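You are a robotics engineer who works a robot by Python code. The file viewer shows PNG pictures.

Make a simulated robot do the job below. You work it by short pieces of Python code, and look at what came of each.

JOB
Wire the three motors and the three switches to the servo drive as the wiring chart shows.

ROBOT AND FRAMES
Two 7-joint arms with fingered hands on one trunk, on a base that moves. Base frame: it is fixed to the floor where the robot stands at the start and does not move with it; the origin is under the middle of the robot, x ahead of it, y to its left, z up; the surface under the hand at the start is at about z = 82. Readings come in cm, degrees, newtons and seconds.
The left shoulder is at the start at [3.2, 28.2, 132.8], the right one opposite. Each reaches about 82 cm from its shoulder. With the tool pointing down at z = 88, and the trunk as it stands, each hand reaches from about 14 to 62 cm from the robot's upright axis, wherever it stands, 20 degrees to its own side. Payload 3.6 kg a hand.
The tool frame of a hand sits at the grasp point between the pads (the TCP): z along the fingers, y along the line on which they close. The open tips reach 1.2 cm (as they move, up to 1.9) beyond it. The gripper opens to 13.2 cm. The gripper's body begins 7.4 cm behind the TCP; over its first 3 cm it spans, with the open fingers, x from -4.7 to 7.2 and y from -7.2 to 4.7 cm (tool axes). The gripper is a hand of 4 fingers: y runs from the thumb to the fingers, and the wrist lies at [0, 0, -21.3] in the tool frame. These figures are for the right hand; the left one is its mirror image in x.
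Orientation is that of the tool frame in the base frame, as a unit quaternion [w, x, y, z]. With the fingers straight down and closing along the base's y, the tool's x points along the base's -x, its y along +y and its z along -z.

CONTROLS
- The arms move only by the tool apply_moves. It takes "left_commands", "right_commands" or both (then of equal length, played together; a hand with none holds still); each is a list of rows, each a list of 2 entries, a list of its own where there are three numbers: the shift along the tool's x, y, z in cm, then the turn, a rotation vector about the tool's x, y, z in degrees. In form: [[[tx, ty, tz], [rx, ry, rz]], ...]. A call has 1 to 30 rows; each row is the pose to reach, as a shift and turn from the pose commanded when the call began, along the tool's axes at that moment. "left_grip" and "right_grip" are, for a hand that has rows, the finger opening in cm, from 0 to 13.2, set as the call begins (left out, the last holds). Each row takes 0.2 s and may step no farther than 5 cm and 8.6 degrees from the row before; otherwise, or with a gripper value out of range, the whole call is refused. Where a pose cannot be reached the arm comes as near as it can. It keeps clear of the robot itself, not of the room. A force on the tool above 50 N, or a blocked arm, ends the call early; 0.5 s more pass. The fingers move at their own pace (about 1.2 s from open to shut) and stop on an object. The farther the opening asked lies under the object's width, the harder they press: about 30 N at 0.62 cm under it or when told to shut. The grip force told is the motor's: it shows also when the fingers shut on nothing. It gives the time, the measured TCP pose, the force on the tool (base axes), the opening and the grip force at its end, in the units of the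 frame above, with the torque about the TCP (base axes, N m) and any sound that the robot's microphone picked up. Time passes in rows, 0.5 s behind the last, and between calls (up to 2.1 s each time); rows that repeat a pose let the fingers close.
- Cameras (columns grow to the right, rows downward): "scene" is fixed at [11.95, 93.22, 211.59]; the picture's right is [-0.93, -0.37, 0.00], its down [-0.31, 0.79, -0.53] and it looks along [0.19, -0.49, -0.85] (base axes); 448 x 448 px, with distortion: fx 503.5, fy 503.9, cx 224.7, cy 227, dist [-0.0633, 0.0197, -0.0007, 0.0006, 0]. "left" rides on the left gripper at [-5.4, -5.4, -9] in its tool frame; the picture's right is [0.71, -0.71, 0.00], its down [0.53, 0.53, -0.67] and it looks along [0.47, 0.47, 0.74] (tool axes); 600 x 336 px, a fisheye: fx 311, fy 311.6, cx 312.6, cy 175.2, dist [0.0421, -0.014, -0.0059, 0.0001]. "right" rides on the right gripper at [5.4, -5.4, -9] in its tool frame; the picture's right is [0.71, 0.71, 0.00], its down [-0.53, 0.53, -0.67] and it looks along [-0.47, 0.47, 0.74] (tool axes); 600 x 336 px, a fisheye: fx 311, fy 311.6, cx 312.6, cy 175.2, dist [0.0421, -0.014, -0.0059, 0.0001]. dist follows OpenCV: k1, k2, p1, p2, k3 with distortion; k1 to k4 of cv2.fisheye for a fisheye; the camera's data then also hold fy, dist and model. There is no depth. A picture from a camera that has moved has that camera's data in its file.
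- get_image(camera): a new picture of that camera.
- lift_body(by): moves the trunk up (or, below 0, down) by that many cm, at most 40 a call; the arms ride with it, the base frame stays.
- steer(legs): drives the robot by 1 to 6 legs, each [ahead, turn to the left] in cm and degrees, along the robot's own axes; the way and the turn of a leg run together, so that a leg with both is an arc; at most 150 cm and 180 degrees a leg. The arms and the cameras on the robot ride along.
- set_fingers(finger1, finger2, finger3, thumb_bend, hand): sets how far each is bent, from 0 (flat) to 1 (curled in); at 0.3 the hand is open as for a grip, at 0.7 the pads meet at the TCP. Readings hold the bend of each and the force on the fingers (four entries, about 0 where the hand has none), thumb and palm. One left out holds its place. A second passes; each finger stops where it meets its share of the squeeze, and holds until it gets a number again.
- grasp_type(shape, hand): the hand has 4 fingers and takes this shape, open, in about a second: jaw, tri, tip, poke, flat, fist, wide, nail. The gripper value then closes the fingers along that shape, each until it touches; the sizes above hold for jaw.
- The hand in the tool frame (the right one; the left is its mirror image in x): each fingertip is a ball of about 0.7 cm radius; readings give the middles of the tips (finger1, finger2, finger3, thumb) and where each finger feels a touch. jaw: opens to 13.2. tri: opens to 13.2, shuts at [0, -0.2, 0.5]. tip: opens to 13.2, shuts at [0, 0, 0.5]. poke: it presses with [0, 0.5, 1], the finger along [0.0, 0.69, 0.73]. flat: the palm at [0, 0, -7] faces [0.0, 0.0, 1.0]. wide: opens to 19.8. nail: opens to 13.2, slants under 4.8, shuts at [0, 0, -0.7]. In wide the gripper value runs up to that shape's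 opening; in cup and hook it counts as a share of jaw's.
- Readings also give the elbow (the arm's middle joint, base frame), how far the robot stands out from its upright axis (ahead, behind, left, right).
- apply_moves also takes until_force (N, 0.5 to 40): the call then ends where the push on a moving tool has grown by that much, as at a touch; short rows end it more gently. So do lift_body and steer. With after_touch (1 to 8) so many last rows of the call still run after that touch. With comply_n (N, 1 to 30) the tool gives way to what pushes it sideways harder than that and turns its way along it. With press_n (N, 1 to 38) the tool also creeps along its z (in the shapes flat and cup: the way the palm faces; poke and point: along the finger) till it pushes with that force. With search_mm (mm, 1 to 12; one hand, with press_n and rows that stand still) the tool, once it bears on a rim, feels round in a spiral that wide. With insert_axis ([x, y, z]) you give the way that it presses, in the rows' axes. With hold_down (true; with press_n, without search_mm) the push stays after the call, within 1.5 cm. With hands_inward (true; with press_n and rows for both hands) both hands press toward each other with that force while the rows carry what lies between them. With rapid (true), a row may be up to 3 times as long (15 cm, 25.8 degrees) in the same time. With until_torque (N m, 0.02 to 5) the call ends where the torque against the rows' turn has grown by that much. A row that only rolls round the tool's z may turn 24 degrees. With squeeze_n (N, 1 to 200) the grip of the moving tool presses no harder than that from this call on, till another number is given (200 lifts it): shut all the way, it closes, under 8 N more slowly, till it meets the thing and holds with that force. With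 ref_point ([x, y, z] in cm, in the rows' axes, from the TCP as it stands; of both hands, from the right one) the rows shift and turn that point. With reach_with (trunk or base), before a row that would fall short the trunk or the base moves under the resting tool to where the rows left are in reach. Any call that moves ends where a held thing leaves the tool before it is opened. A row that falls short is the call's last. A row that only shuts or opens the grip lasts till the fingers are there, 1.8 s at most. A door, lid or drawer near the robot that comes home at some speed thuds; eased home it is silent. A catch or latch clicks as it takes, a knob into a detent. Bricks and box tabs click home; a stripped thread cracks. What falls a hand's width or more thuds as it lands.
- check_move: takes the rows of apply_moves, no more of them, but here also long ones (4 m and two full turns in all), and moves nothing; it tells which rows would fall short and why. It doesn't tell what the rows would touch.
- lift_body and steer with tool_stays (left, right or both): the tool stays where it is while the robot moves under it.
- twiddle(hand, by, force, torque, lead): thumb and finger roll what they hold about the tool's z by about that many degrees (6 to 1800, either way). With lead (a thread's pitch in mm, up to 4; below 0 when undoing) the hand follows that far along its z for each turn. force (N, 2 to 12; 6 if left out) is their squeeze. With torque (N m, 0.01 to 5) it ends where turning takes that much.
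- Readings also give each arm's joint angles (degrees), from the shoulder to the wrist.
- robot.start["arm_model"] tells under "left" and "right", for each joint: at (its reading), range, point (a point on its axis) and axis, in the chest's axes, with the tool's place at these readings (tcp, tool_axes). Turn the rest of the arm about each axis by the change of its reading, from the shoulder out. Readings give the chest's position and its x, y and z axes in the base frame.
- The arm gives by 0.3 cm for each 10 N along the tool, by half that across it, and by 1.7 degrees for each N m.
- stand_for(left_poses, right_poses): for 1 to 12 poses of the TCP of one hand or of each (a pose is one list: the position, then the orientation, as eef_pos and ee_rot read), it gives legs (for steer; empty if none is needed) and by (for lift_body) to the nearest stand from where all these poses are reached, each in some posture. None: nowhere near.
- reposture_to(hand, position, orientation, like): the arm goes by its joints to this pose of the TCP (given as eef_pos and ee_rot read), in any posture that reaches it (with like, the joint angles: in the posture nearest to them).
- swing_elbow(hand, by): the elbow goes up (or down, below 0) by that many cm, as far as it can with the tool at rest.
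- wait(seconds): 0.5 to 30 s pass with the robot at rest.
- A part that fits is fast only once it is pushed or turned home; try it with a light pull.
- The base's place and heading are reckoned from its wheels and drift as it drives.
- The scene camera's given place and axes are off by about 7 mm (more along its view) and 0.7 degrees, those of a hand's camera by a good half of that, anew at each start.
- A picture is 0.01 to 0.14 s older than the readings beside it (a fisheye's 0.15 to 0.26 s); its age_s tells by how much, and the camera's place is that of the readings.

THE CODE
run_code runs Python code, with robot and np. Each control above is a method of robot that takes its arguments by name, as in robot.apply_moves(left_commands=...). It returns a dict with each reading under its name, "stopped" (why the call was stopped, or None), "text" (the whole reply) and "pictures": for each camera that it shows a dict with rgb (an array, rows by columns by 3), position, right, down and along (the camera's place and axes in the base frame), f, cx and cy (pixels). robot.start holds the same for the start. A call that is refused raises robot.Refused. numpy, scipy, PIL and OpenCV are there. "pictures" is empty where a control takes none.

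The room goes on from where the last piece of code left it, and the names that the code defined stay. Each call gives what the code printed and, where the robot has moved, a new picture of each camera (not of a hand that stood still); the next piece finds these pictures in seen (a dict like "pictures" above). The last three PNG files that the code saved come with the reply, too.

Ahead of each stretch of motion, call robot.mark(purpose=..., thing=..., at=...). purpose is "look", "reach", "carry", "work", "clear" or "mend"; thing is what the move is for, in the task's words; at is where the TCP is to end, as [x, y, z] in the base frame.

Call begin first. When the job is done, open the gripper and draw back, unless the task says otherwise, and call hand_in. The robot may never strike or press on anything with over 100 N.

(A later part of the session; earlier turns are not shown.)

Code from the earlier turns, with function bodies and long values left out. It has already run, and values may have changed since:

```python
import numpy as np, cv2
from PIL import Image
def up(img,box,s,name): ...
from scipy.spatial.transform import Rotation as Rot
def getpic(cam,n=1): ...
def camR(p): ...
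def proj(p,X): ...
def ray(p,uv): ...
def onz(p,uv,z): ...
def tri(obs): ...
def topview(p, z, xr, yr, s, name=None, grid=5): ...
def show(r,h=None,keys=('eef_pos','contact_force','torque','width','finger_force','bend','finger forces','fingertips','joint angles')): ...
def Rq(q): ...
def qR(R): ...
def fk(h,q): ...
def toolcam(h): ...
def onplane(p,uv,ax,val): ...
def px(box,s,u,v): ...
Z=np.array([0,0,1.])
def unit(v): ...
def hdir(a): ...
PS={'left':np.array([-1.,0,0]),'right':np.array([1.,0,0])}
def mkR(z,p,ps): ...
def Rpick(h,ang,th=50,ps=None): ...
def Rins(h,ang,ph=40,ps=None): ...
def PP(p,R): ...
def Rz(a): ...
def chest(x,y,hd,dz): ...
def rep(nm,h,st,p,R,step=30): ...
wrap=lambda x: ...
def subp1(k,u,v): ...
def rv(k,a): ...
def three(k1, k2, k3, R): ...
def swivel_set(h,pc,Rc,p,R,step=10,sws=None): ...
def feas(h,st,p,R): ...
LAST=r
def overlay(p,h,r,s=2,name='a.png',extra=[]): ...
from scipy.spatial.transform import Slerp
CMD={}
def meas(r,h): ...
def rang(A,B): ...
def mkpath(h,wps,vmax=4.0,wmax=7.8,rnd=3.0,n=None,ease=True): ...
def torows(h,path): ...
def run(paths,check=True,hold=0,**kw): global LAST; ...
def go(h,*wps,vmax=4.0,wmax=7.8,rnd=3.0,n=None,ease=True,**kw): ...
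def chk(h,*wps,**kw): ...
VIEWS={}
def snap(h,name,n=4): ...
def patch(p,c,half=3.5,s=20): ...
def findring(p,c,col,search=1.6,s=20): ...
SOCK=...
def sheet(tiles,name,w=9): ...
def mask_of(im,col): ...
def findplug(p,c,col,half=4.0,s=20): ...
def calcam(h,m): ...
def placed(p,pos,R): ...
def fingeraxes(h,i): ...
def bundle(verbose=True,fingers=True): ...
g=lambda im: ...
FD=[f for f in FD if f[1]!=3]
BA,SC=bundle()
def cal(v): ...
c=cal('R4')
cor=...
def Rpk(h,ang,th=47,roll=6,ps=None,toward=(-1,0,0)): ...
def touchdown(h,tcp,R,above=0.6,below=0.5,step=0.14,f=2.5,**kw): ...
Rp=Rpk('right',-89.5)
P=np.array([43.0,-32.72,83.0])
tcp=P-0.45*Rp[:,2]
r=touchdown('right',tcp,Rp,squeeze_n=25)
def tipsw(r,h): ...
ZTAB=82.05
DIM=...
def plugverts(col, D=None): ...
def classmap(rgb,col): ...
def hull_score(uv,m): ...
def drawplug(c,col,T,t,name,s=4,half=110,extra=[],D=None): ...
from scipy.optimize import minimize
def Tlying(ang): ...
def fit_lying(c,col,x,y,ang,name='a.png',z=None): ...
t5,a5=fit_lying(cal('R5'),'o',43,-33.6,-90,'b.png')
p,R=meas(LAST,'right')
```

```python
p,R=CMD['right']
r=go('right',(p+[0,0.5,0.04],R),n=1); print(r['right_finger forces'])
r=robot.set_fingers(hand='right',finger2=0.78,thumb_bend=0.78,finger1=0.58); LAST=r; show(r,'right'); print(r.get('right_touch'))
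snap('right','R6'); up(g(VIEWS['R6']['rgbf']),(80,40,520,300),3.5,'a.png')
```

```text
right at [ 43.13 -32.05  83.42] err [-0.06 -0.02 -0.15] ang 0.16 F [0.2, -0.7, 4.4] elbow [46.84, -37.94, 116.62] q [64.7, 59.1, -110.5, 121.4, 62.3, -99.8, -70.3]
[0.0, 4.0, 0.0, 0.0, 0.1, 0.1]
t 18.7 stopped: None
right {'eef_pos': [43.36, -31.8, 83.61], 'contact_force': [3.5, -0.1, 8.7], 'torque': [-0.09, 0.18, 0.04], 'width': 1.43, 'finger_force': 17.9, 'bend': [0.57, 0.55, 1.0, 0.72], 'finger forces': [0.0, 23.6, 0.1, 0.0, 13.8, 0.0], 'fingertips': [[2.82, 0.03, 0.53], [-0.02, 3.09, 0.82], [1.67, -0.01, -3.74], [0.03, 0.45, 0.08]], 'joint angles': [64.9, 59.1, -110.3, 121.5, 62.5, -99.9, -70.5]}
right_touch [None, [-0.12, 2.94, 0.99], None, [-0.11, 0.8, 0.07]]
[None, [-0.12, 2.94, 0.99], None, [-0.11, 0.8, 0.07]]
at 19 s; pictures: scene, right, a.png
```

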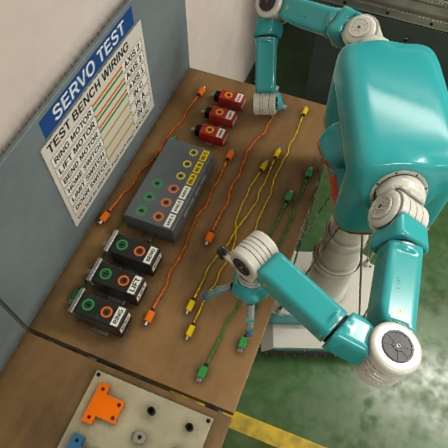

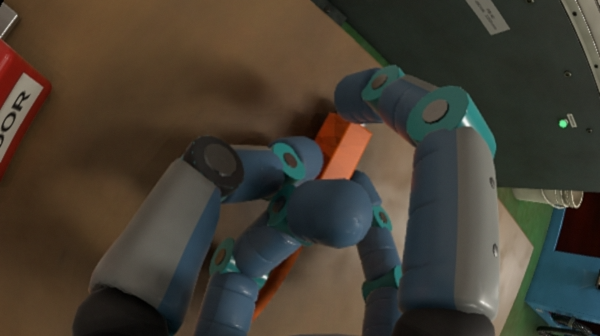

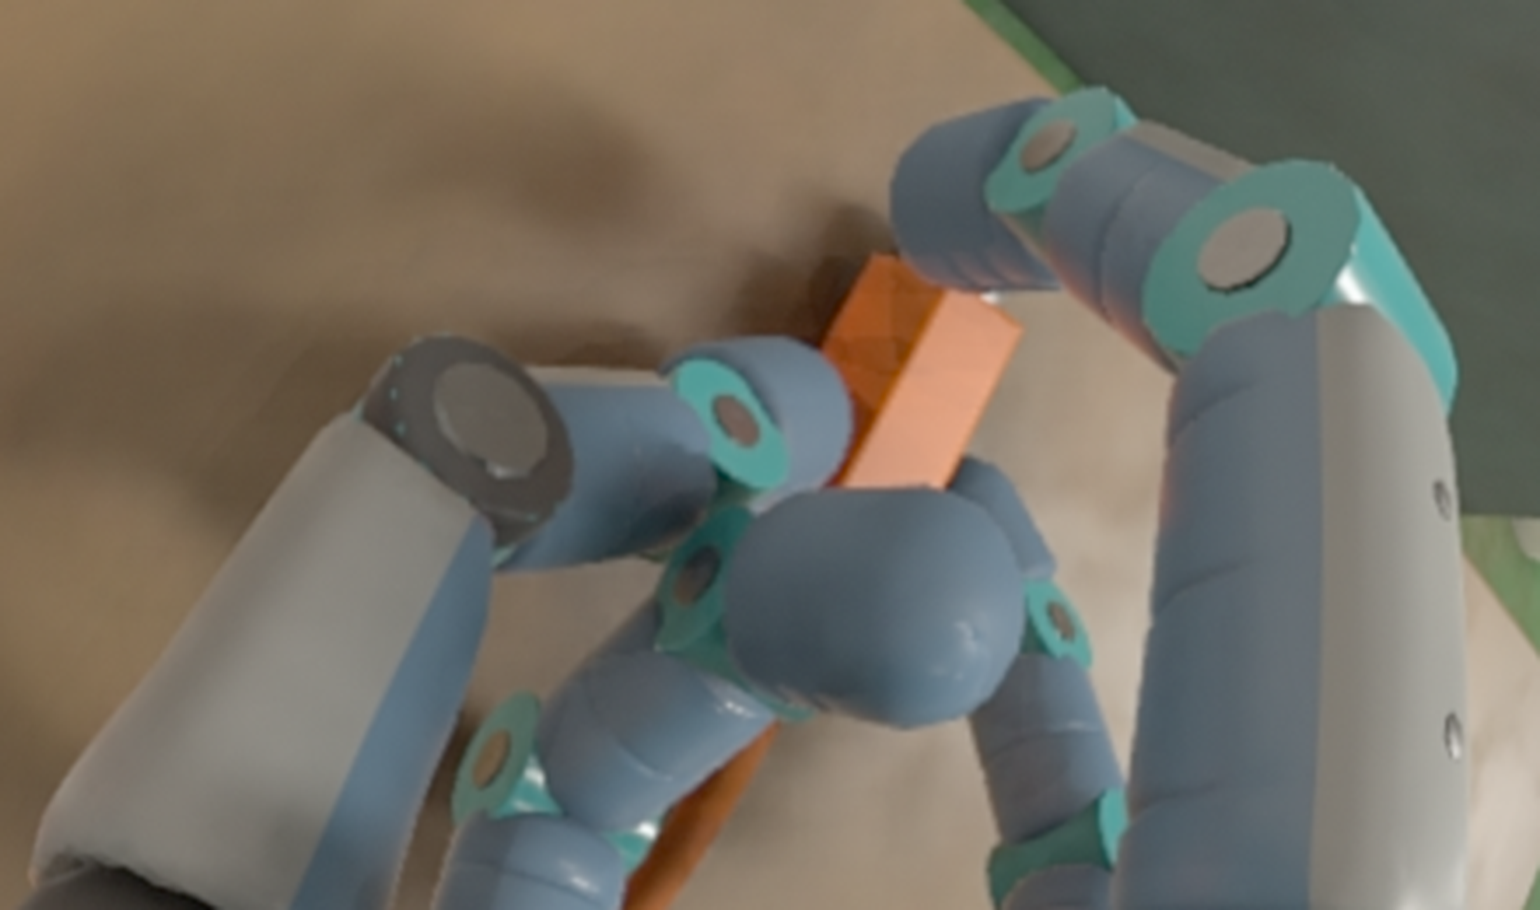

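```python
robot.mark(purpose='mend',thing='right plug of the front orange lead',at=[41.5,-32.0,83.6])
r=robot.set_fingers(hand='right',finger2=0.54,thumb_bend=0.6); LAST=r; show(r,'right')
p,R=CMD['right']
r=go('right',(p+[-1.0,0,0.15],R),n=2,hold=1); show(r,'right')
snap('right','R7'); t7,a7=fit_lying(cal('R7'),'o',41.6,-33.2,-90,'a.png')
def inhand_report(h,t,a):
    p,R=meas(LAST,h); print('front face in tool',(R.T@(t-p)).round(2),'pinch to front %.2f'%((t-(p+.45*R[:,2]))@hdir(a)))
inhand_report('right',t7,a7); print(tipsw(LAST,'right').round(2))
```

```text
t 20.2 stopped: None
right {'eef_pos': [42.91, -31.83, 83.46], 'contact_force': [-1.3, 0.3, 5.3], 'torque': [-0.03, 0.2, 0.0], 'width': 1.76, 'finger_force': 2.5, 'bend': [0.57, 0.54, 1.0, 0.63], 'finger forces': [0.1, 5.0, 0.0, 0.0, 0.1, 0.0], 'fingertips': [[2.82, 0.03, 0.53], [-0.07, 3.3, 0.63], [1.66, 0.01, -3.87], [-0.03, -1.64, 0.35]], 'joint angles': [64.7, 59.0, -110.4, 121.6, 62.5, -99.7, -70.2]}
right_touch [None, [-0.41, 3.36, 1.29], None, None]
right at [ 42.05 -31.97  83.44] err [-0.14  0.06 -0.28] ang 0.19 F [-0.6, 0.1, 0.0] elbow [46.78, -38.09, 116.48] q [64.2, 59.0, -110.7, 123.3, 62.0, -100.4, -68.2]
t 21.3 stopped: None
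right {'eef_pos': [42.05, -31.97, 83.44], 'contact_force': [-0.6, 0.1, 0.0], 'torque': [-0.03, 0.02, -0.01], 'width': 2.02, 'finger_force': 0.1, 'bend': [0.57, 0.53, 1.0, 0.62], 'finger forces': [0.0, 0.0, 0.0, 0.1, 0.1, 0.0], 'fingertips': [[2.82, 0.03, 0.53], [0.0, 3.38, 0.58], [1.66, 0.01, -3.87], [-0.01, -2.09, 0.57]], 'joint angles': [64.2, 59.0, -110.7, 123.3, 62.0, -100.4, -68.2]}
plug centre [ 41.62 -32.9 ] ang -88.7 score 3740
front face in tool [1.4  0.46 2.05] pinch to front 2.12
[[ 41.86 -34.28  85.13]
 [ 38.73 -32.42  82.7 ]
 [ 41.62 -30.27  87.27]
 [ 44.17 -32.36  83.26]]
at 21 s; pictures: scene, right, a.png
```

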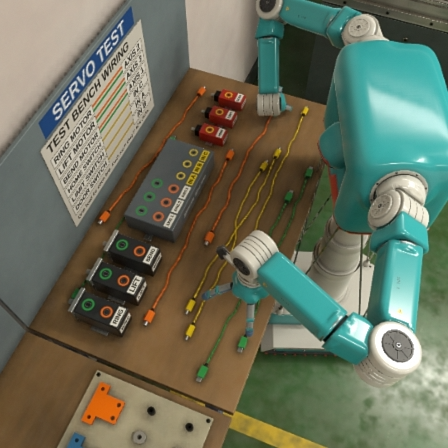

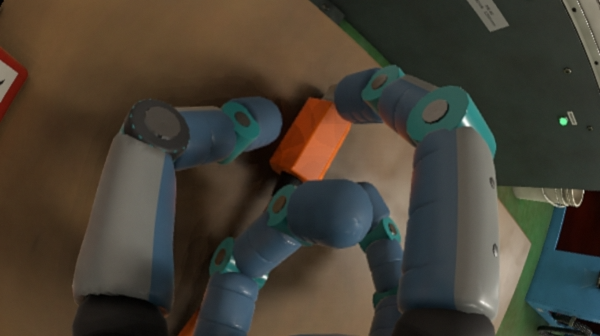

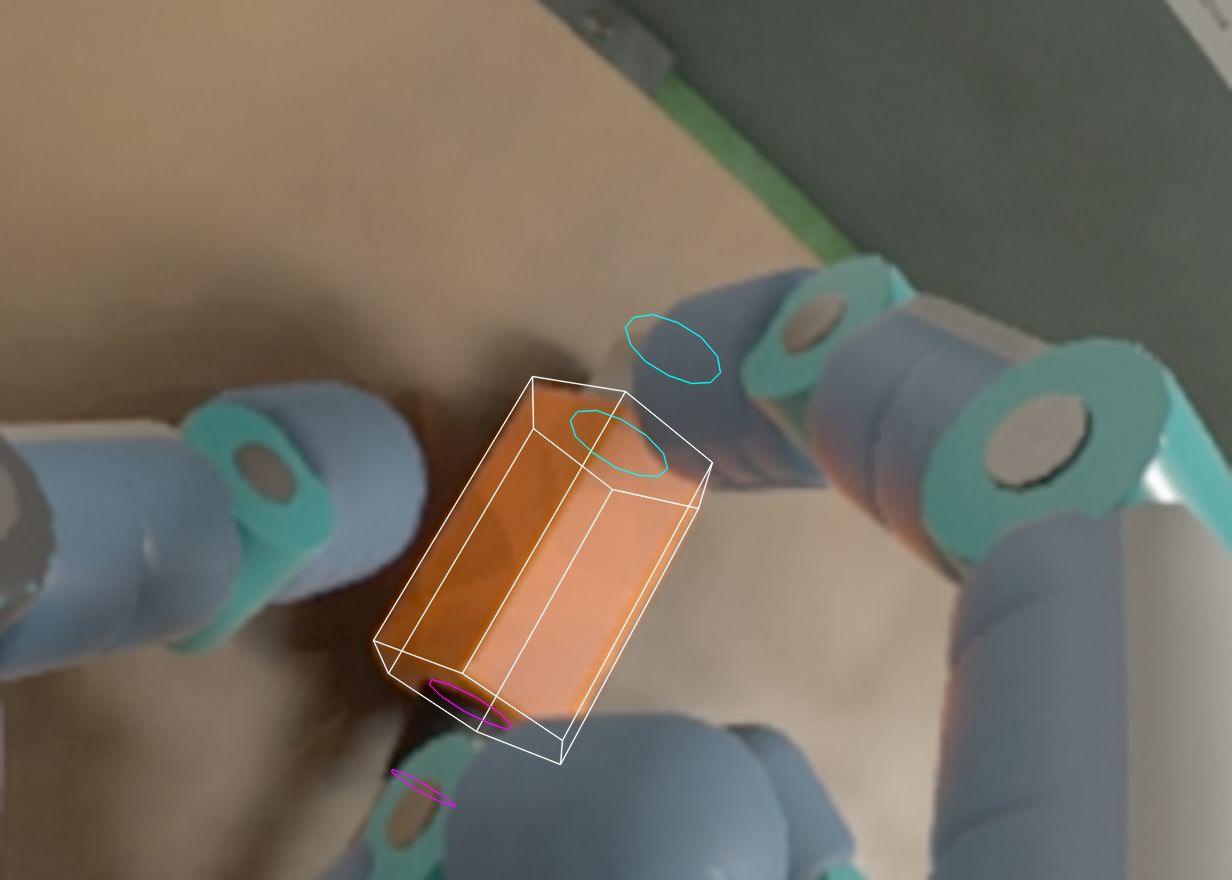

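```python
r=robot.set_fingers(hand='right',finger2=0.6,thumb_bend=0.6); LAST=r; show(r,'right',('bend','finger forces','fingertips'))
p,R=CMD['right']
r=go('right',(p+[-0.45,0.35,-0.08],R),n=1); show(r,'right',('bend','finger forces','fingertips'))
if max(r['right_finger forces'])<0.6:
    r=robot.set_fingers(hand='right',finger2=0.78,thumb_bend=0.78); LAST=r; show(r,'right')
    r=robot.wait(seconds=0.5); LAST=r; show(r,'right')
snap('right','R8'); up(g(VIEWS['R8']['rgbf']),(80,40,520,300),3.5,'a.png')
```

```text
t 22.2 stopped: None
right {'bend': [0.57, 0.6, 1.0, 0.6], 'finger forces': [0.1, 0.0, 0.0, 0.0, 0.0, 0.1], 'fingertips': [[2.82, 0.03, 0.53], [0.01, 2.3, 0.48], [1.66, 0.01, -3.87], [0.01, -2.33, 0.5]]}
right at [ 41.55 -31.63  83.46] err [-0.19  0.05 -0.18] ang 0.26 F [0.3, 0.8, 0.2] elbow [46.79, -37.59, 116.12] q [63.9, 58.3, -110.6, 123.7, 62.1, -100.8, -67.2]
t 22.7 stopped: None
right {'bend': [0.57, 0.6, 1.0, 0.6], 'finger forces': [0.1, 0.1, 0.0, 0.1, 0.0, 0.0], 'fingertips': [[2.82, 0.03, 0.53], [0.01, 2.3, 0.48], [1.66, 0.01, -3.87], [0.01, -2.33, 0.5]]}
t 23.9 stopped: None
right {'eef_pos': [41.57, -31.63, 83.48], 'contact_force': [0.6, 0.3, 0.8], 'torque': [0.0, 0.01, -0.02], 'width': 1.4, 'finger_force': 11.4, 'bend': [0.57, 0.6, 1.0, 0.71], 'finger forces': [0.1, 11.2, 0.1, 0.1, 12.1, 0.0], 'fingertips': [[2.82, 0.03, 0.53], [-0.06, 2.32, 0.68], [1.66, 0.01, -3.87], [0.02, -0.51, 0.38]], 'joint angles': [63.9, 58.4, -110.6, 123.7, 62.1, -100.8, -67.2]}
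right_touch [None, [0.08, 1.91, 0.52], None, [-0.12, -0.27, 0.5]]
t 24.4 stopped: None
right {'eef_pos': [41.57, -31.63, 83.48], 'contact_force': [-0.7, 0.3, 1.1], 'torque': [-0.02, 0.04, -0.02], 'width': 1.4, 'finger_force': 11.7, 'bend': [0.57, 0.6, 1.0, 0.71], 'finger forces': [0.0, 11.2, 0.1, 0.0, 12.1, 0.0], 'fingertips': [[2.82, 0.03, 0.53], [-0.06, 2.32, 0.68], [1.66, 0.01, -3.87], [0.02, -0.51, 0.38]], 'joint angles': [63.9, 58.4, -110.6, 123.7, 62.1, -100.8, -67.2]}
right_touch [None, [0.08, 1.92, 0.39], None, [-0.09, -0.17, 0.45]]
at 24 s; pictures: scene, right, a.png
```

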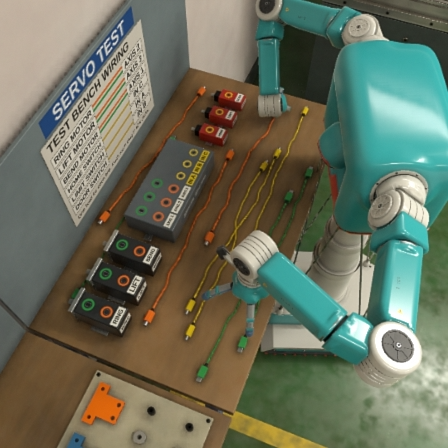

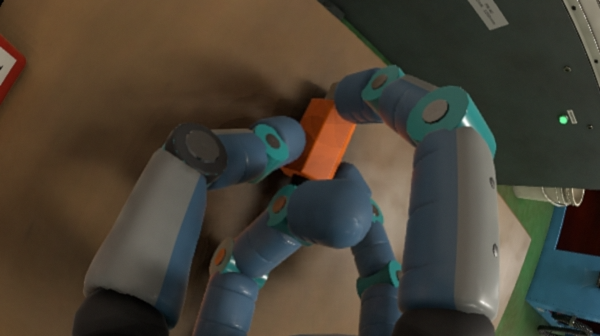

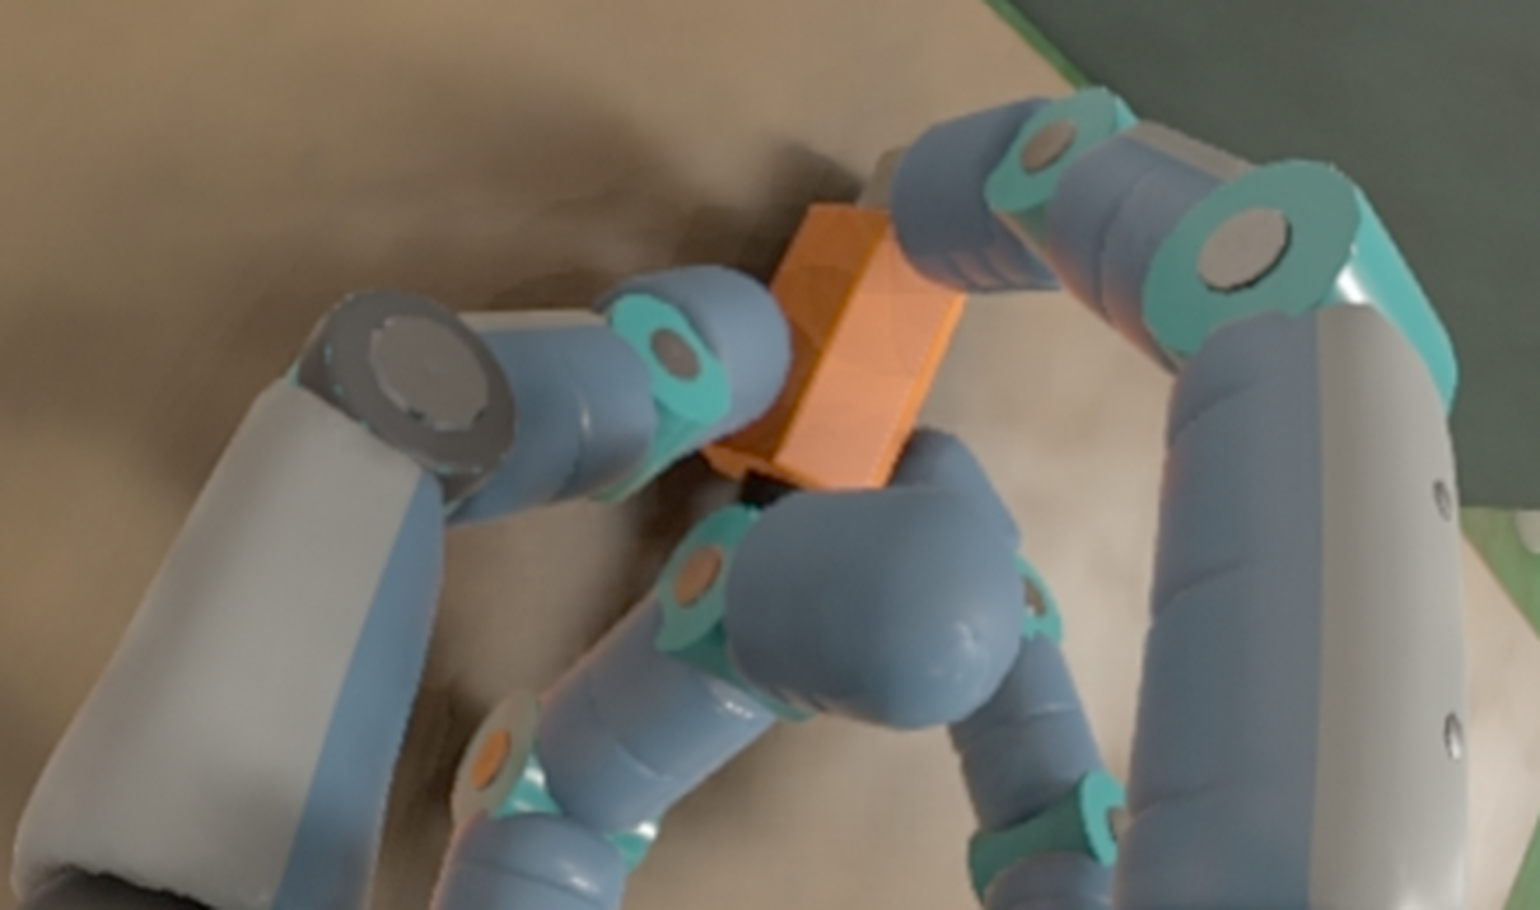

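```python
robot.mark(purpose='carry',thing='orange plug to AXIS 1',at=[57.5,27.5,91.6])
p,R=CMD['right']
r=go('right',(p+[0,1.0,5],R),vmax=2,hold=1,squeeze_n=50); show(r,'right')
snap('right','R9'); up(g(VIEWS['R9']['rgbf']),(80,40,520,300),3.5,'a.png')
```

```text
right at [ 41.74 -30.58  88.53] err [ 0.    0.1  -0.11] ang 0.23 F [0.0, 0.1, -0.1] elbow [48.22, -36.65, 120.55] q [74.3, 60.1, -113.6, 130.6, 70.2, -101.1, -64.7]
t 26.0 stopped: None
right {'eef_pos': [41.74, -30.58, 88.53], 'contact_force': [0.0, 0.1, -0.1], 'torque': [-0.01, -0.03, 0.0], 'width': 1.4, 'finger_force': 10.7, 'bend': [0.57, 0.6, 1.0, 0.71], 'finger forces': [0.0, 11.3, 0.0, 0.0, 11.2, 0.1], 'fingertips': [[2.82, 0.03, 0.53], [-0.06, 2.32, 0.68], [1.66, 0.01, -3.87], [0.02, -0.51, 0.38]], 'joint angles': [74.3, 60.1, -113.6, 130.6, 70.2, -101.1, -64.7]}
right_touch [None, [0.13, 1.88, 0.49], None, [-0.12, -0.13, 0.51]]
at 26 s; pictures: scene, right, a.png
```

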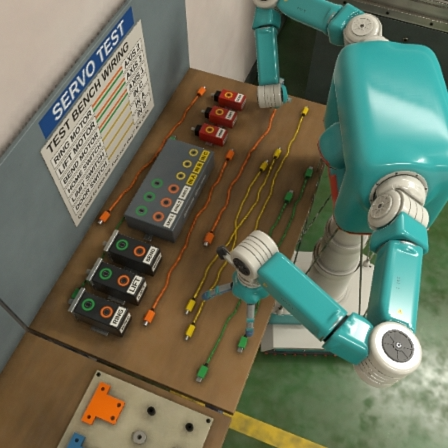

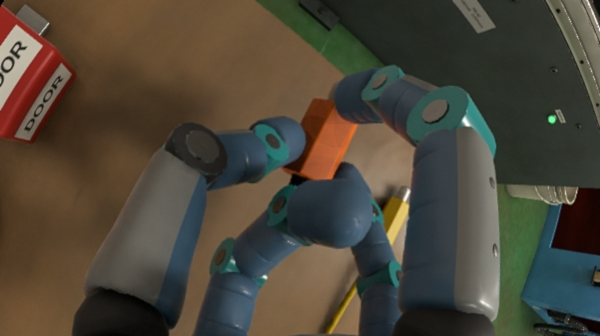

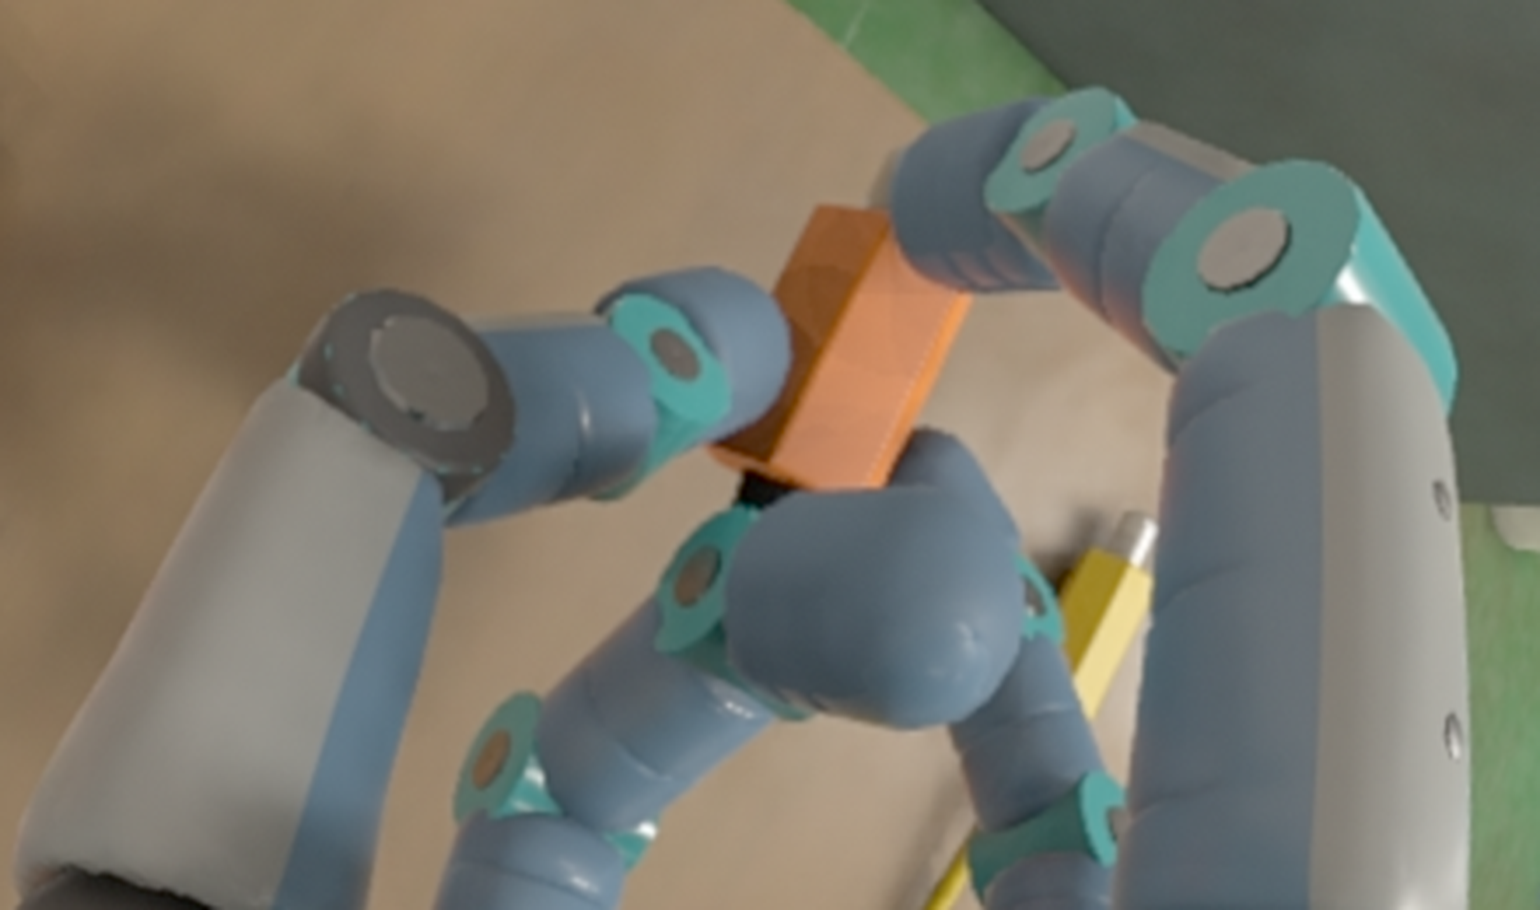

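```python
from scipy.ndimage import gaussian_filter, map_coordinates
def fingermask(rgb,dil=5):
    f=rgb.astype(float)+1; R_,G_,B_=f[...,0],f[...,1],f[...,2]
    m=((B_>R_*1.04)&(B_>G_*0.88)&(B_>16)).astype(np.uint8)
    m=cv2.morphologyEx(m,cv2.MORPH_OPEN,np.ones((3,3),np.uint8))
    return cv2.dilate(m,np.ones((dil,dil),np.uint8))>0
def edge_pts(col,T,t,cpos,D=None):
    V=plugverts(col,D)[0]@T.T+t; n=len(V)//2; cen=V.mean(0)
    fs=[[i,(i+1)%n,n+(i+1)%n,n+i] for i in range(n)]+[list(range(n)),list(range(n,2*n))]
    vis=[]
    for f in fs:
        m=V[f].mean(0); vis.append(unit(m-cen)@unit(cpos-m))
    E=[]
    for i in range(n):
        E.append((V[i],V[n+i],vis[i],vis[i-1],14)); E.append((V[i],V[(i+1)%n],vis[i],vis[n],6)); E.append((V[n+i],V[n+(i+1)%n],vis[i],vis[n+1],6))
    A=[];B=[];W=[]
    for a,b,v1,v2,k in E:
        w=np.clip(max(v1,v2)/0.12,0,1)
        if w<=0: continue
        s=np.linspace(.1,.9,k)[:,None]; A.append(a+(b-a)*s); B.append(a+(b-a)*(s+.02)); W.append(np.full(k,w))
    return np.vstack(A),np.vstack(B),np.concatenate(W)
class Fit:
    def __init__(s,c,col):
        s.c=c; s.col=col; s.m=classmap(c['rgb'],col); s.ok=gaussian_filter((~fingermask(c['rgb'])).astype(float),1); s.V=plugverts(col)[0]; s.G={}
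        s.near=gaussian_filter(cv2.dilate((s.m>0).astype(np.uint8),np.ones((5,5),np.uint8)).astype(float),1)
        im=np.sqrt(c['rgbf']/255.)*255
        for sg in (2.0,0.8): s.G[sg]=[[gaussian_filter(im[...,k],sg,order=o)*sg for o in ((0,1),(1,0))] for k in range(3)]
    def score(s,T,t,sg):
        A,B,W=edge_pts(s.col,T,t,s.c['position']); a=proj(s.c,A); e=proj(s.c,B)-a; ln=np.linalg.norm(e,axis=1); n=np.c_[e[:,1],-e[:,0]]/(ln[:,None]+1e-9); co=[a[:,1],a[:,0]]
        gm=np.sqrt(sum((map_coordinates(gx,co,order=1)*n[:,0]+map_coordinates(gy,co,order=1)*n[:,1])**2 for gx,gy in s.G[sg]))
        es=(np.log1p(gm/4)*W*map_coordinates(s.ok*s.near,co,order=1)).sum()
        uv=proj(s.c,s.V@T.T+t); area=cv2.contourArea(cv2.convexHull(uv.astype(np.float32)))
        return es+hull_score(uv,s.m)*2.5/np.sqrt(area)*1.0
def nm(f,x,steps):
    x=np.array(x,float); s=minimize(f,x,method='Nelder-Mead',options=dict(initial_simplex=np.array([x]+[x+e for e in np.diag(steps)]),xatol=.003,fatol=.02,maxfev=900)); return s.x,s.fun
def fit_lying(c,col,x,y,ang,name='a.png',z=None,rng=1.5):
    F=Fit(c,col); z=ZTAB+DIM[col]['h'] if z is None else z; L=DIM[col]['L']
    def pose(v): T=Tlying(v[2]*10); return T,np.array([v[0],v[1],z])+T[:,2]*L/2
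    def f0(v): T,t=pose(v); return -hull_score(proj(c,F.V@T.T+t),F.m)
    st=min(([x+a,y+b,ang/10] for a in np.arange(-rng,rng+.1,.5) for b in np.arange(-rng,rng+.1,.5)),key=f0)
    st,_=nm(f0,st,[.3,.3,.6])
    for sg in (2.0,0.8): st,fv=nm(lambda v:-F.score(*pose(v),sg),st,[.1,.1,.2])
    T,t=pose(st); drawplug(c,col,T,t,name)
    print('plug centre',st[:2].round(2),'ang %.1f'%(st[2]*10),'score %.0f'%-fv); return t,st[2]*10
def toolview(v):
    V=VIEWS[v]; c=calcam(V['hand'],BA[V['hand']]); c['rgb']=V['rgb']; c['rgbf']=V['rgbf']; return c
def fit_held(v,col,phi0=43,d0=2.2,name='a.png',ps=None,pair=(1,3),roll0=0,rolls=(0,15,30,45),sphi=8):
    V=VIEWS[v]; h=V['hand']; c=toolview(v); F=Fit(c,col); ps=PS[h] if ps is None else np.array(ps,float); lat=np.cross(Z,ps)
    mid=V['tips'][list(pair)].mean(0)
    def pose(x):
        ph,yw,ro=x[3]*10,x[4]*10,x[5]*20
        a0=np.sin(np.radians(ph))*ps+np.cos(np.radians(ph))*Z; n=np.cross(a0,lat); a=rv(n,yw)@a0; l=rv(n,yw)@lat
        T=np.array([l,n,a]).T@Rz(ro); return T,mid+lat*x[0]+n*x[1]+a*x[2]
    pri=lambda x:1.5*((x[0]/.08)**2+(x[1]/.22)**2+((x[2]-d0)/.5)**2+((x[3]*10-phi0)/sphi)**2+(x[4]*10/5)**2+((x[5]*20/5)**2 if col=='g' else 0))
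    best=None
    for ro in (rolls if col!='g' else (0,)):
        for ph in (phi0,phi0-sphi*1.5,phi0+sphi*1.5):
            x=[0,0,d0,ph/10,0,(roll0+ro)/20]
            for sg in (2.0,0.8): x,fv=nm(lambda x:pri(x)-F.score(*pose(x),sg),x,[.06,.12,.15,.3,.3,.3])
            if best is None or fv<best[1]: best=(x,fv)
    x=best[0]; T,t=pose(x); drawplug(c,col,T,t,name)
    print('held: lat %.2f norm %.2f front %.2f phi %.1f yaw %.1f roll %.0f score %.0f'%(x[0],x[1],x[2],x[3]*10,x[4]*10,x[5]*20,-best[1]),'t',t.round(2),'a',T[:,2].round(3))
    return T,t
import time; t0=time.time()
t8,a8=fit_lying(cal('R8'),'o',40.8,-33,-90,'a.png'); p,R=VIEWS['R8']['pose']; print((R.T@(t8-p)).round(2),(R.T@hdir(a8)).round(3))
Th,th_=fit_held('R9','o',name='b.png'); print(time.time()-t0)
```

```text
plug centre [ 40.85 -32.72] ang -83.6 score 201
[1.48 0.62 2.18] [ 0.669 -0.104  0.736]
held: lat 0.07 norm 0.27 front 2.31 phi 45.6 yaw -4.8 roll 50 score 210 t [1.43 0.78 2.33] a [ 0.712 -0.084  0.697]
35.26356077194214
at 26 s; pictures: a.png, b.png
```

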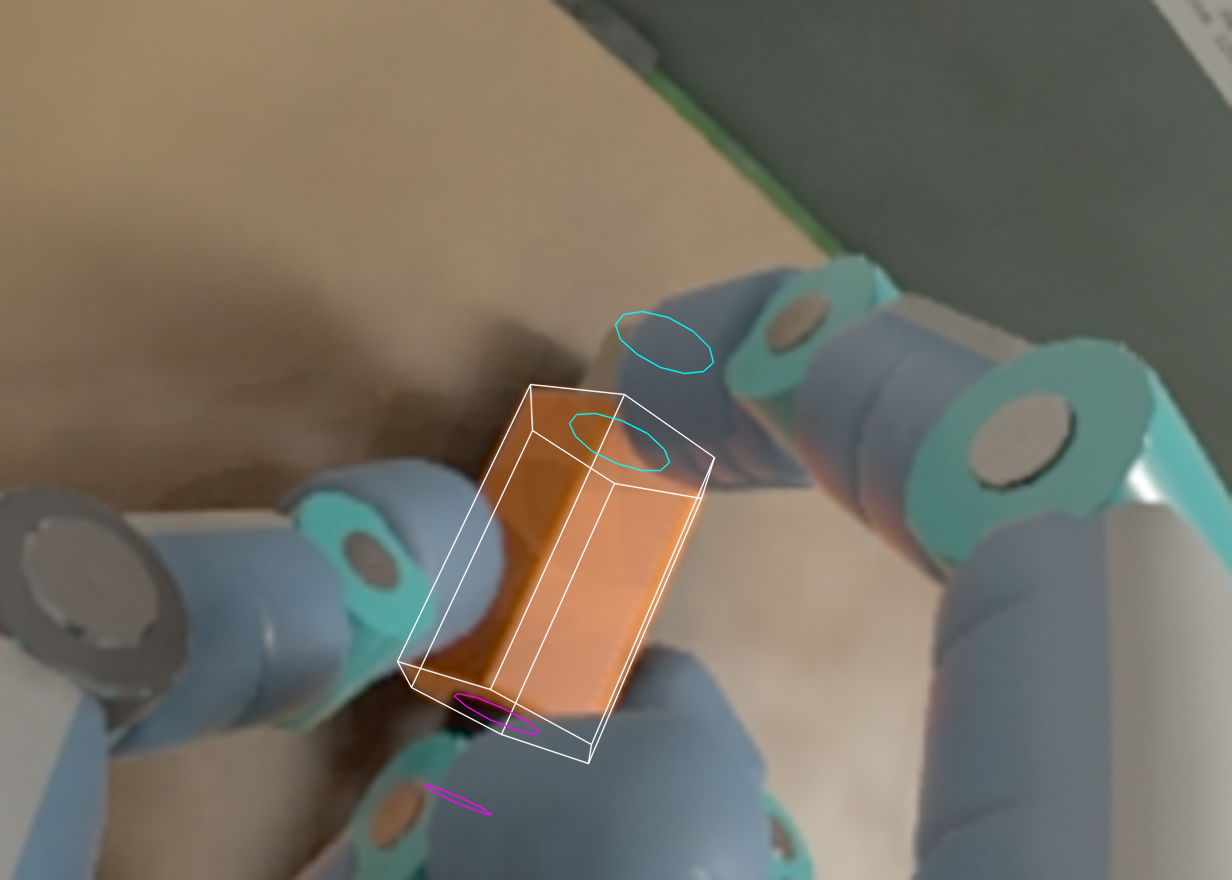

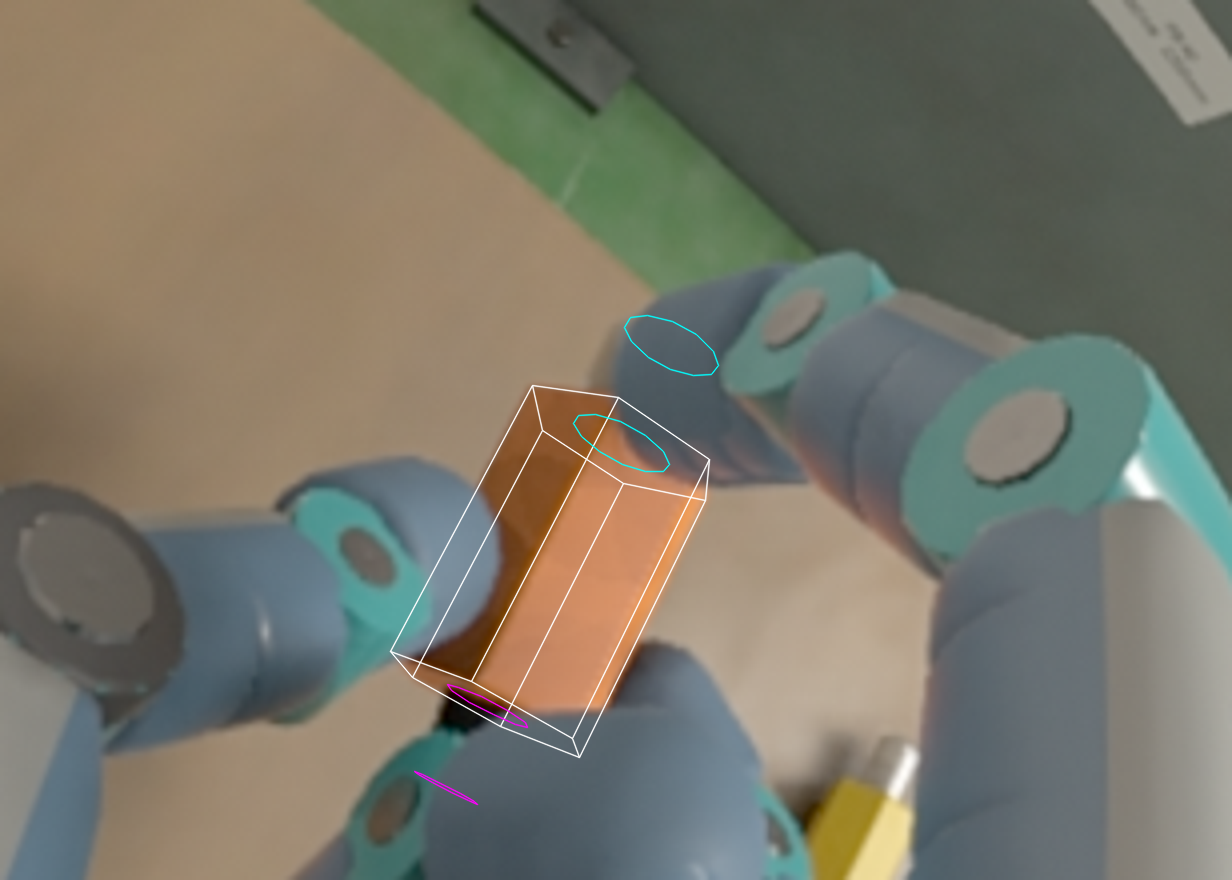

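```python
def mkpath(h,wps,vmax=4.0,wmax=7.8,rnd=3.0,n=None,ease=True):
    P=[CMD[h][0]]+[np.array(w[0],float) for w in wps]; Rs=[CMD[h][1]]
    for w in wps: Rs.append(Rs[-1] if w[1] is None else w[1])
    c=np.array([max(np.linalg.norm(P[i+1]-P[i])/vmax,rang(Rs[i],Rs[i+1])/wmax,1e-3) for i in range(len(wps))])
    T=np.r_[0,np.cumsum(c)]; tt=np.linspace(0,T[-1],600)
    pp=np.stack([np.interp(tt,T,np.array(P)[:,k]) for k in range(3)],1)
    qq=Slerp(T,Rot.from_matrix(np.array(Rs)))(np.minimum(tt,T[-1])).as_quat()
    for i in range(1,len(qq)):
        if qq[i]@qq[i-1]<0: qq[i]*=-1
    if len(wps)>1 and rnd>0:
        k=max(1,int(min(rnd/vmax,c.min()*0.9)/T[-1]*600))
        def sm(a):
            e=np.r_[2*a[0]-a[k:0:-1],a,2*a[-1]-a[-2:-k-2:-1]]
            return np.stack([np.convolve(e[:,j],np.ones(2*k+1)/(2*k+1),'valid') for j in range(a.shape[1])],1)
        pp=sm(pp); qq=sm(qq)
    if n is None: n=max(1,int(np.ceil(T[-1]+(2.3 if ease and T[-1]>1.2 else 0))))
    w=np.ones(n)
    if ease and n>=4: w[0]=0.5; w[-1]=0.06; w[-2]=0.35; w[-3]=min(w[-3],0.8)
    elif ease and n>=2: w[-1]=0.15
    s=np.cumsum(w)/w.sum()*599; out=[]
    for x in s:
        i=min(int(x),598); f=x-i
        out.append((pp[i]*(1-f)+pp[i+1]*f,Rot.from_quat(qq[i]*(1-f)+qq[i+1]*f).as_matrix()))
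    return out
def Rup(a,f):
    a=unit(a); e=unit(Z-a*a[2]); fd=hdir(f)
    return np.array([-Z,fd,np.cross(-Z,fd)]).T@np.array([a,e,np.cross(a,e)])
def over(S,T,t,f,gap,col):
    R=Rup(T[:,2],f); tip=t+T[:,2]*DIM[col]['pin']
    return np.array(S)+[0,0,gap]-R@tip,R
SK={k:BA['l'+k].copy() for k in SOCK}
r=robot.set_fingers(hand='right',finger1=0.07,finger2=0.8,thumb_bend=0.8); LAST=r; show(r,'right',('bend','finger forces','fingertips'))
pI,RI=over(SK['o1'],Th,th_,18,2.0,'o'); print(pI)
Rm=Slerp([0,1],Rot.from_matrix([CMD['right'][1],RI]))
wps=[([45,-15,98],Rm(0.3).as_matrix()),(pI+[-3,-7,4],Rm(0.95).as_matrix()),(pI,RI)]
chk('right',*wps)
```

```text
t 27.2 stopped: None
right {'bend': [0.21, 0.57, 1.0, 0.74], 'finger forces': [0.0, 3.2, 0.1, 0.0, 3.0, 0.0], 'fingertips': [[8.17, 0.01, -0.08], [0.03, 2.55, 1.06], [1.66, 0.01, -3.87], [-0.04, 0.39, -0.34]]}
right_touch [None, [-0.09, 2.68, 0.39], None, [0.03, 0.77, -0.14]]
[57.50482042 26.92108557 94.60441331]
20 every row is in reach
right fingertips at the last pose, as now bent (base frame): [[51.6, 26.1, 88.7], [57.5, 29.7, 94.0], [53.5, 26.0, 96.0], [57.0, 27.3, 94.7]]
at 27 s; pictures: scene, right
```

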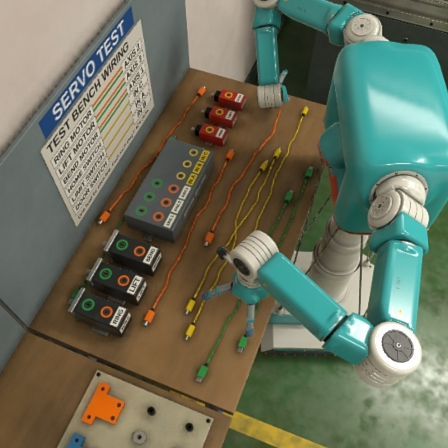

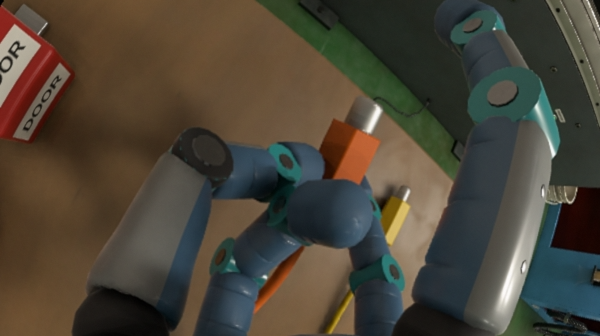

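```python
robot.mark(purpose='mend',thing='right plug of the front orange lead',at=[40.6,-31.2,83.9])
p,R=CMD['right']
R0p=Rpick('right',-88,48)
r=go('right',([40.7,-31.4,84.0],R0p),vmax=1.6,squeeze_n=28); show(r,'right')
r=robot.set_fingers(hand='right',finger2=0.56,thumb_bend=0.56); LAST=r; show(r,'right',('bend','finger forces','fingertips'))
r=robot.wait(seconds=0.8); LAST=r; show(r,'right',('bend','finger forces','fingertips'))
snap('right','R10'); up(g(VIEWS['R10']['rgbf']),(80,40,520,300),3.5,'a.png')
```

```text
right at [ 40.75 -31.34  83.98] err [ 0.05  0.06 -0.02] ang 0.50 F [0.2, 0.5, -0.1] elbow [47.92, -35.71, 117.54] q [68.8, 56.1, -115.6, 123.8, 67.8, -97.4, -69.5]
t 28.8 stopped: None
right {'eef_pos': [40.75, -31.34, 83.98], 'contact_force': [0.2, 0.5, -0.1], 'torque': [0.02, 0.0, 0.01], 'width': 7.96, 'finger_force': 8.1, 'bend': [0.08, 0.52, 1.0, 0.83], 'finger forces': [0.0, 7.7, 0.0, 0.0, 8.4, 0.0], 'fingertips': [[9.54, -0.02, -0.81], [0.0, 3.09, 1.42], [1.66, 0.01, -3.87], [-0.03, 0.75, -0.8]], 'joint angles': [68.8, 56.1, -115.6, 123.8, 67.8, -97.4, -69.5]}
right_touch [None, [0.0, 3.32, 0.05], None, [0.23, 1.17, -0.49]]
t 30.3 stopped: None
right {'bend': [0.08, 0.49, 1.0, 0.56], 'finger forces': [0.0, 0.1, 0.1, 0.0, 0.0, 0.1], 'fingertips': [[9.54, -0.02, -0.81], [-0.01, 4.02, 1.03], [1.66, 0.01, -3.87], [0.02, -3.07, 0.49]]}
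t 31.1 stopped: None
right {'bend': [0.08, 0.56, 1.0, 0.56], 'finger forces': [0.0, 0.0, 0.0, 0.1, 0.1, 0.1], 'fingertips': [[9.54, -0.02, -0.81], [0.0, 2.92, 0.59], [1.66, 0.01, -3.87], [0.02, -3.07, 0.49]]}
at 31 s; pictures: scene, right, a.png
```

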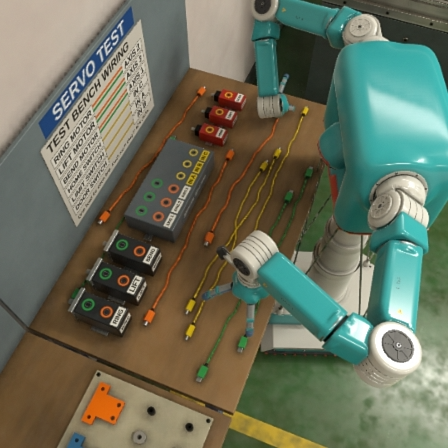

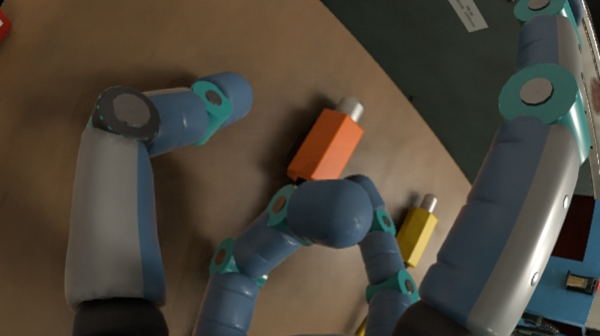

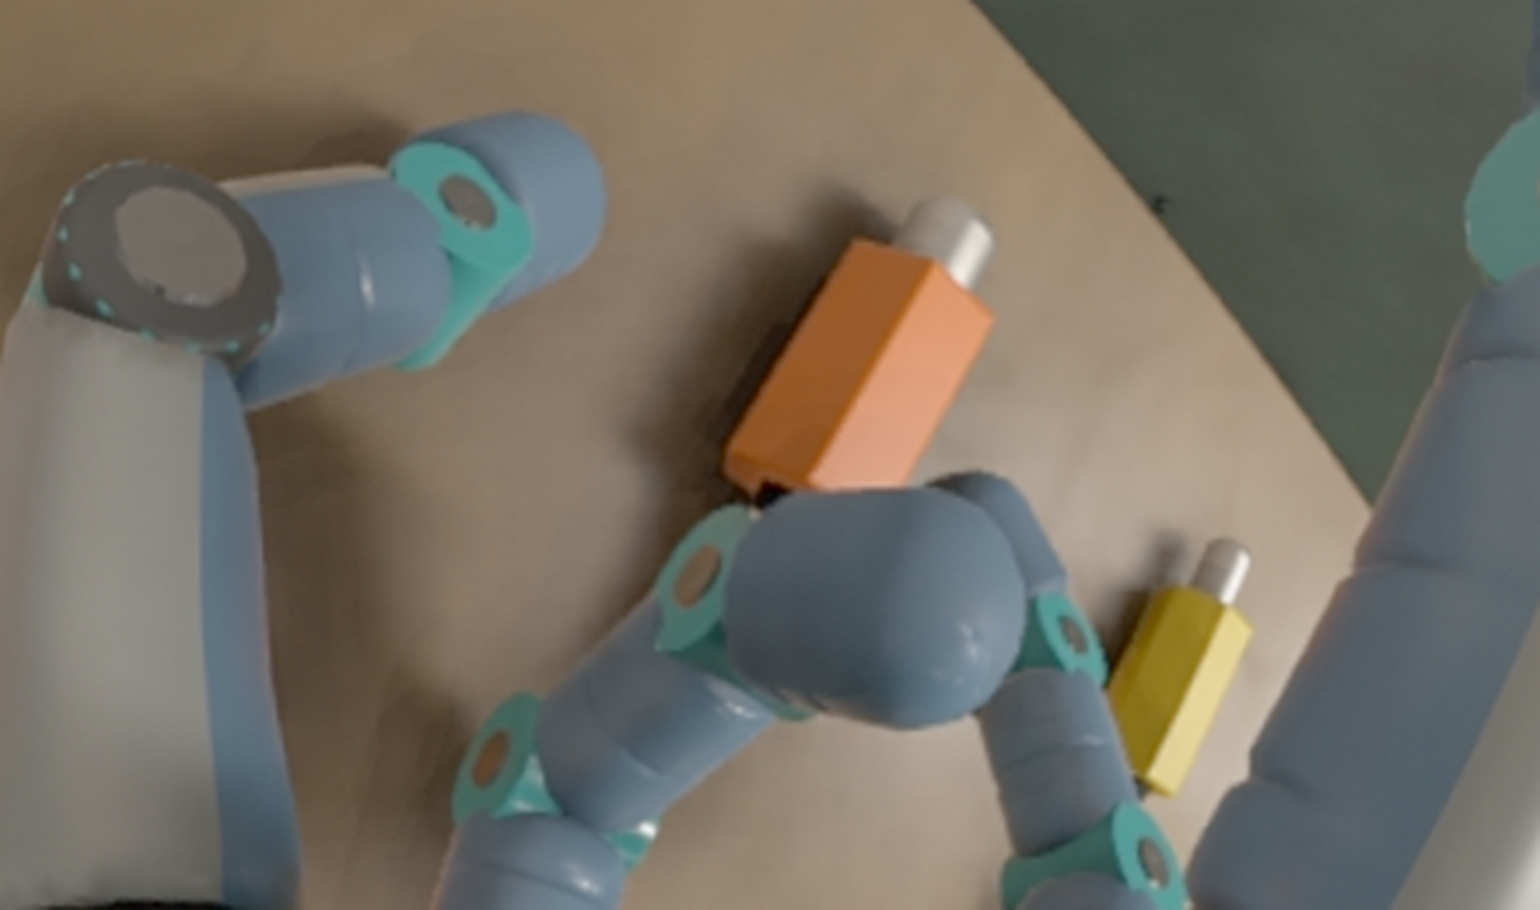

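```python
t,a=fit_lying(cal('R10'),'o',39.5,-33,-90,'a.png'); inhand_report('right',t,a)
pm,_=meas(LAST,'right'); off=CMD['right'][0]-pm
Rp=Rpick('right',a,48); P=t-2.3*hdir(a)+off; P[2]=ZTAB+1.08; tcp=P-0.5*Rp[:,2]; print(tcp,CMD['right'][0])
r=go('right',(tcp,Rp),vmax=0.8,hold=1,squeeze_n=200); show(r,'right',('bend','finger forces','fingertips')); print(tipsw(r,'right').round(2))
snap('right','R11'); t,a=fit_lying(cal('R11'),'o',t[0],t[1]+1.5,a,'b.png',rng=0.5); inhand_report('right',t,a)
```

```text
plug centre [ 39.28 -32.57] ang -88.6 score 223
front face in tool [1.12 1.52 2.65] pinch to front 2.40
[ 39.21512331 -31.49811755  83.4645653 ] [ 40.7 -31.4  84. ]
right at [ 39.19 -31.42  83.32] err [-0.03  0.08 -0.14] ang 0.15 F [0.4, -0.5, 0.9] elbow [47.81, -35.52, 116.21] q [67.3, 55.1, -115.9, 124.6, 67.6, -97.6, -67.1]
t 32.3 stopped: None
right {'bend': [0.08, 0.56, 1.0, 0.56], 'finger forces': [0.0, 0.0, 0.1, 0.1, 0.1, 0.0], 'fingertips': [[9.54, -0.02, -0.81], [0.01, 3.07, 0.47], [1.66, 0.01, -3.87], [0.02, -3.07, 0.49]]}
[[ 39.34 -37.19  90.96]
 [ 36.13 -31.85  83.01]
 [ 39.13 -29.65  87.14]
 [ 42.27 -31.72  83.01]]
plug centre [ 38.63 -32.55] ang -90.3 score 238
front face in tool [1.54 0.63 2.16] pinch to front 2.32
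at 32 s; pictures: scene, right, a.png, b.png
```

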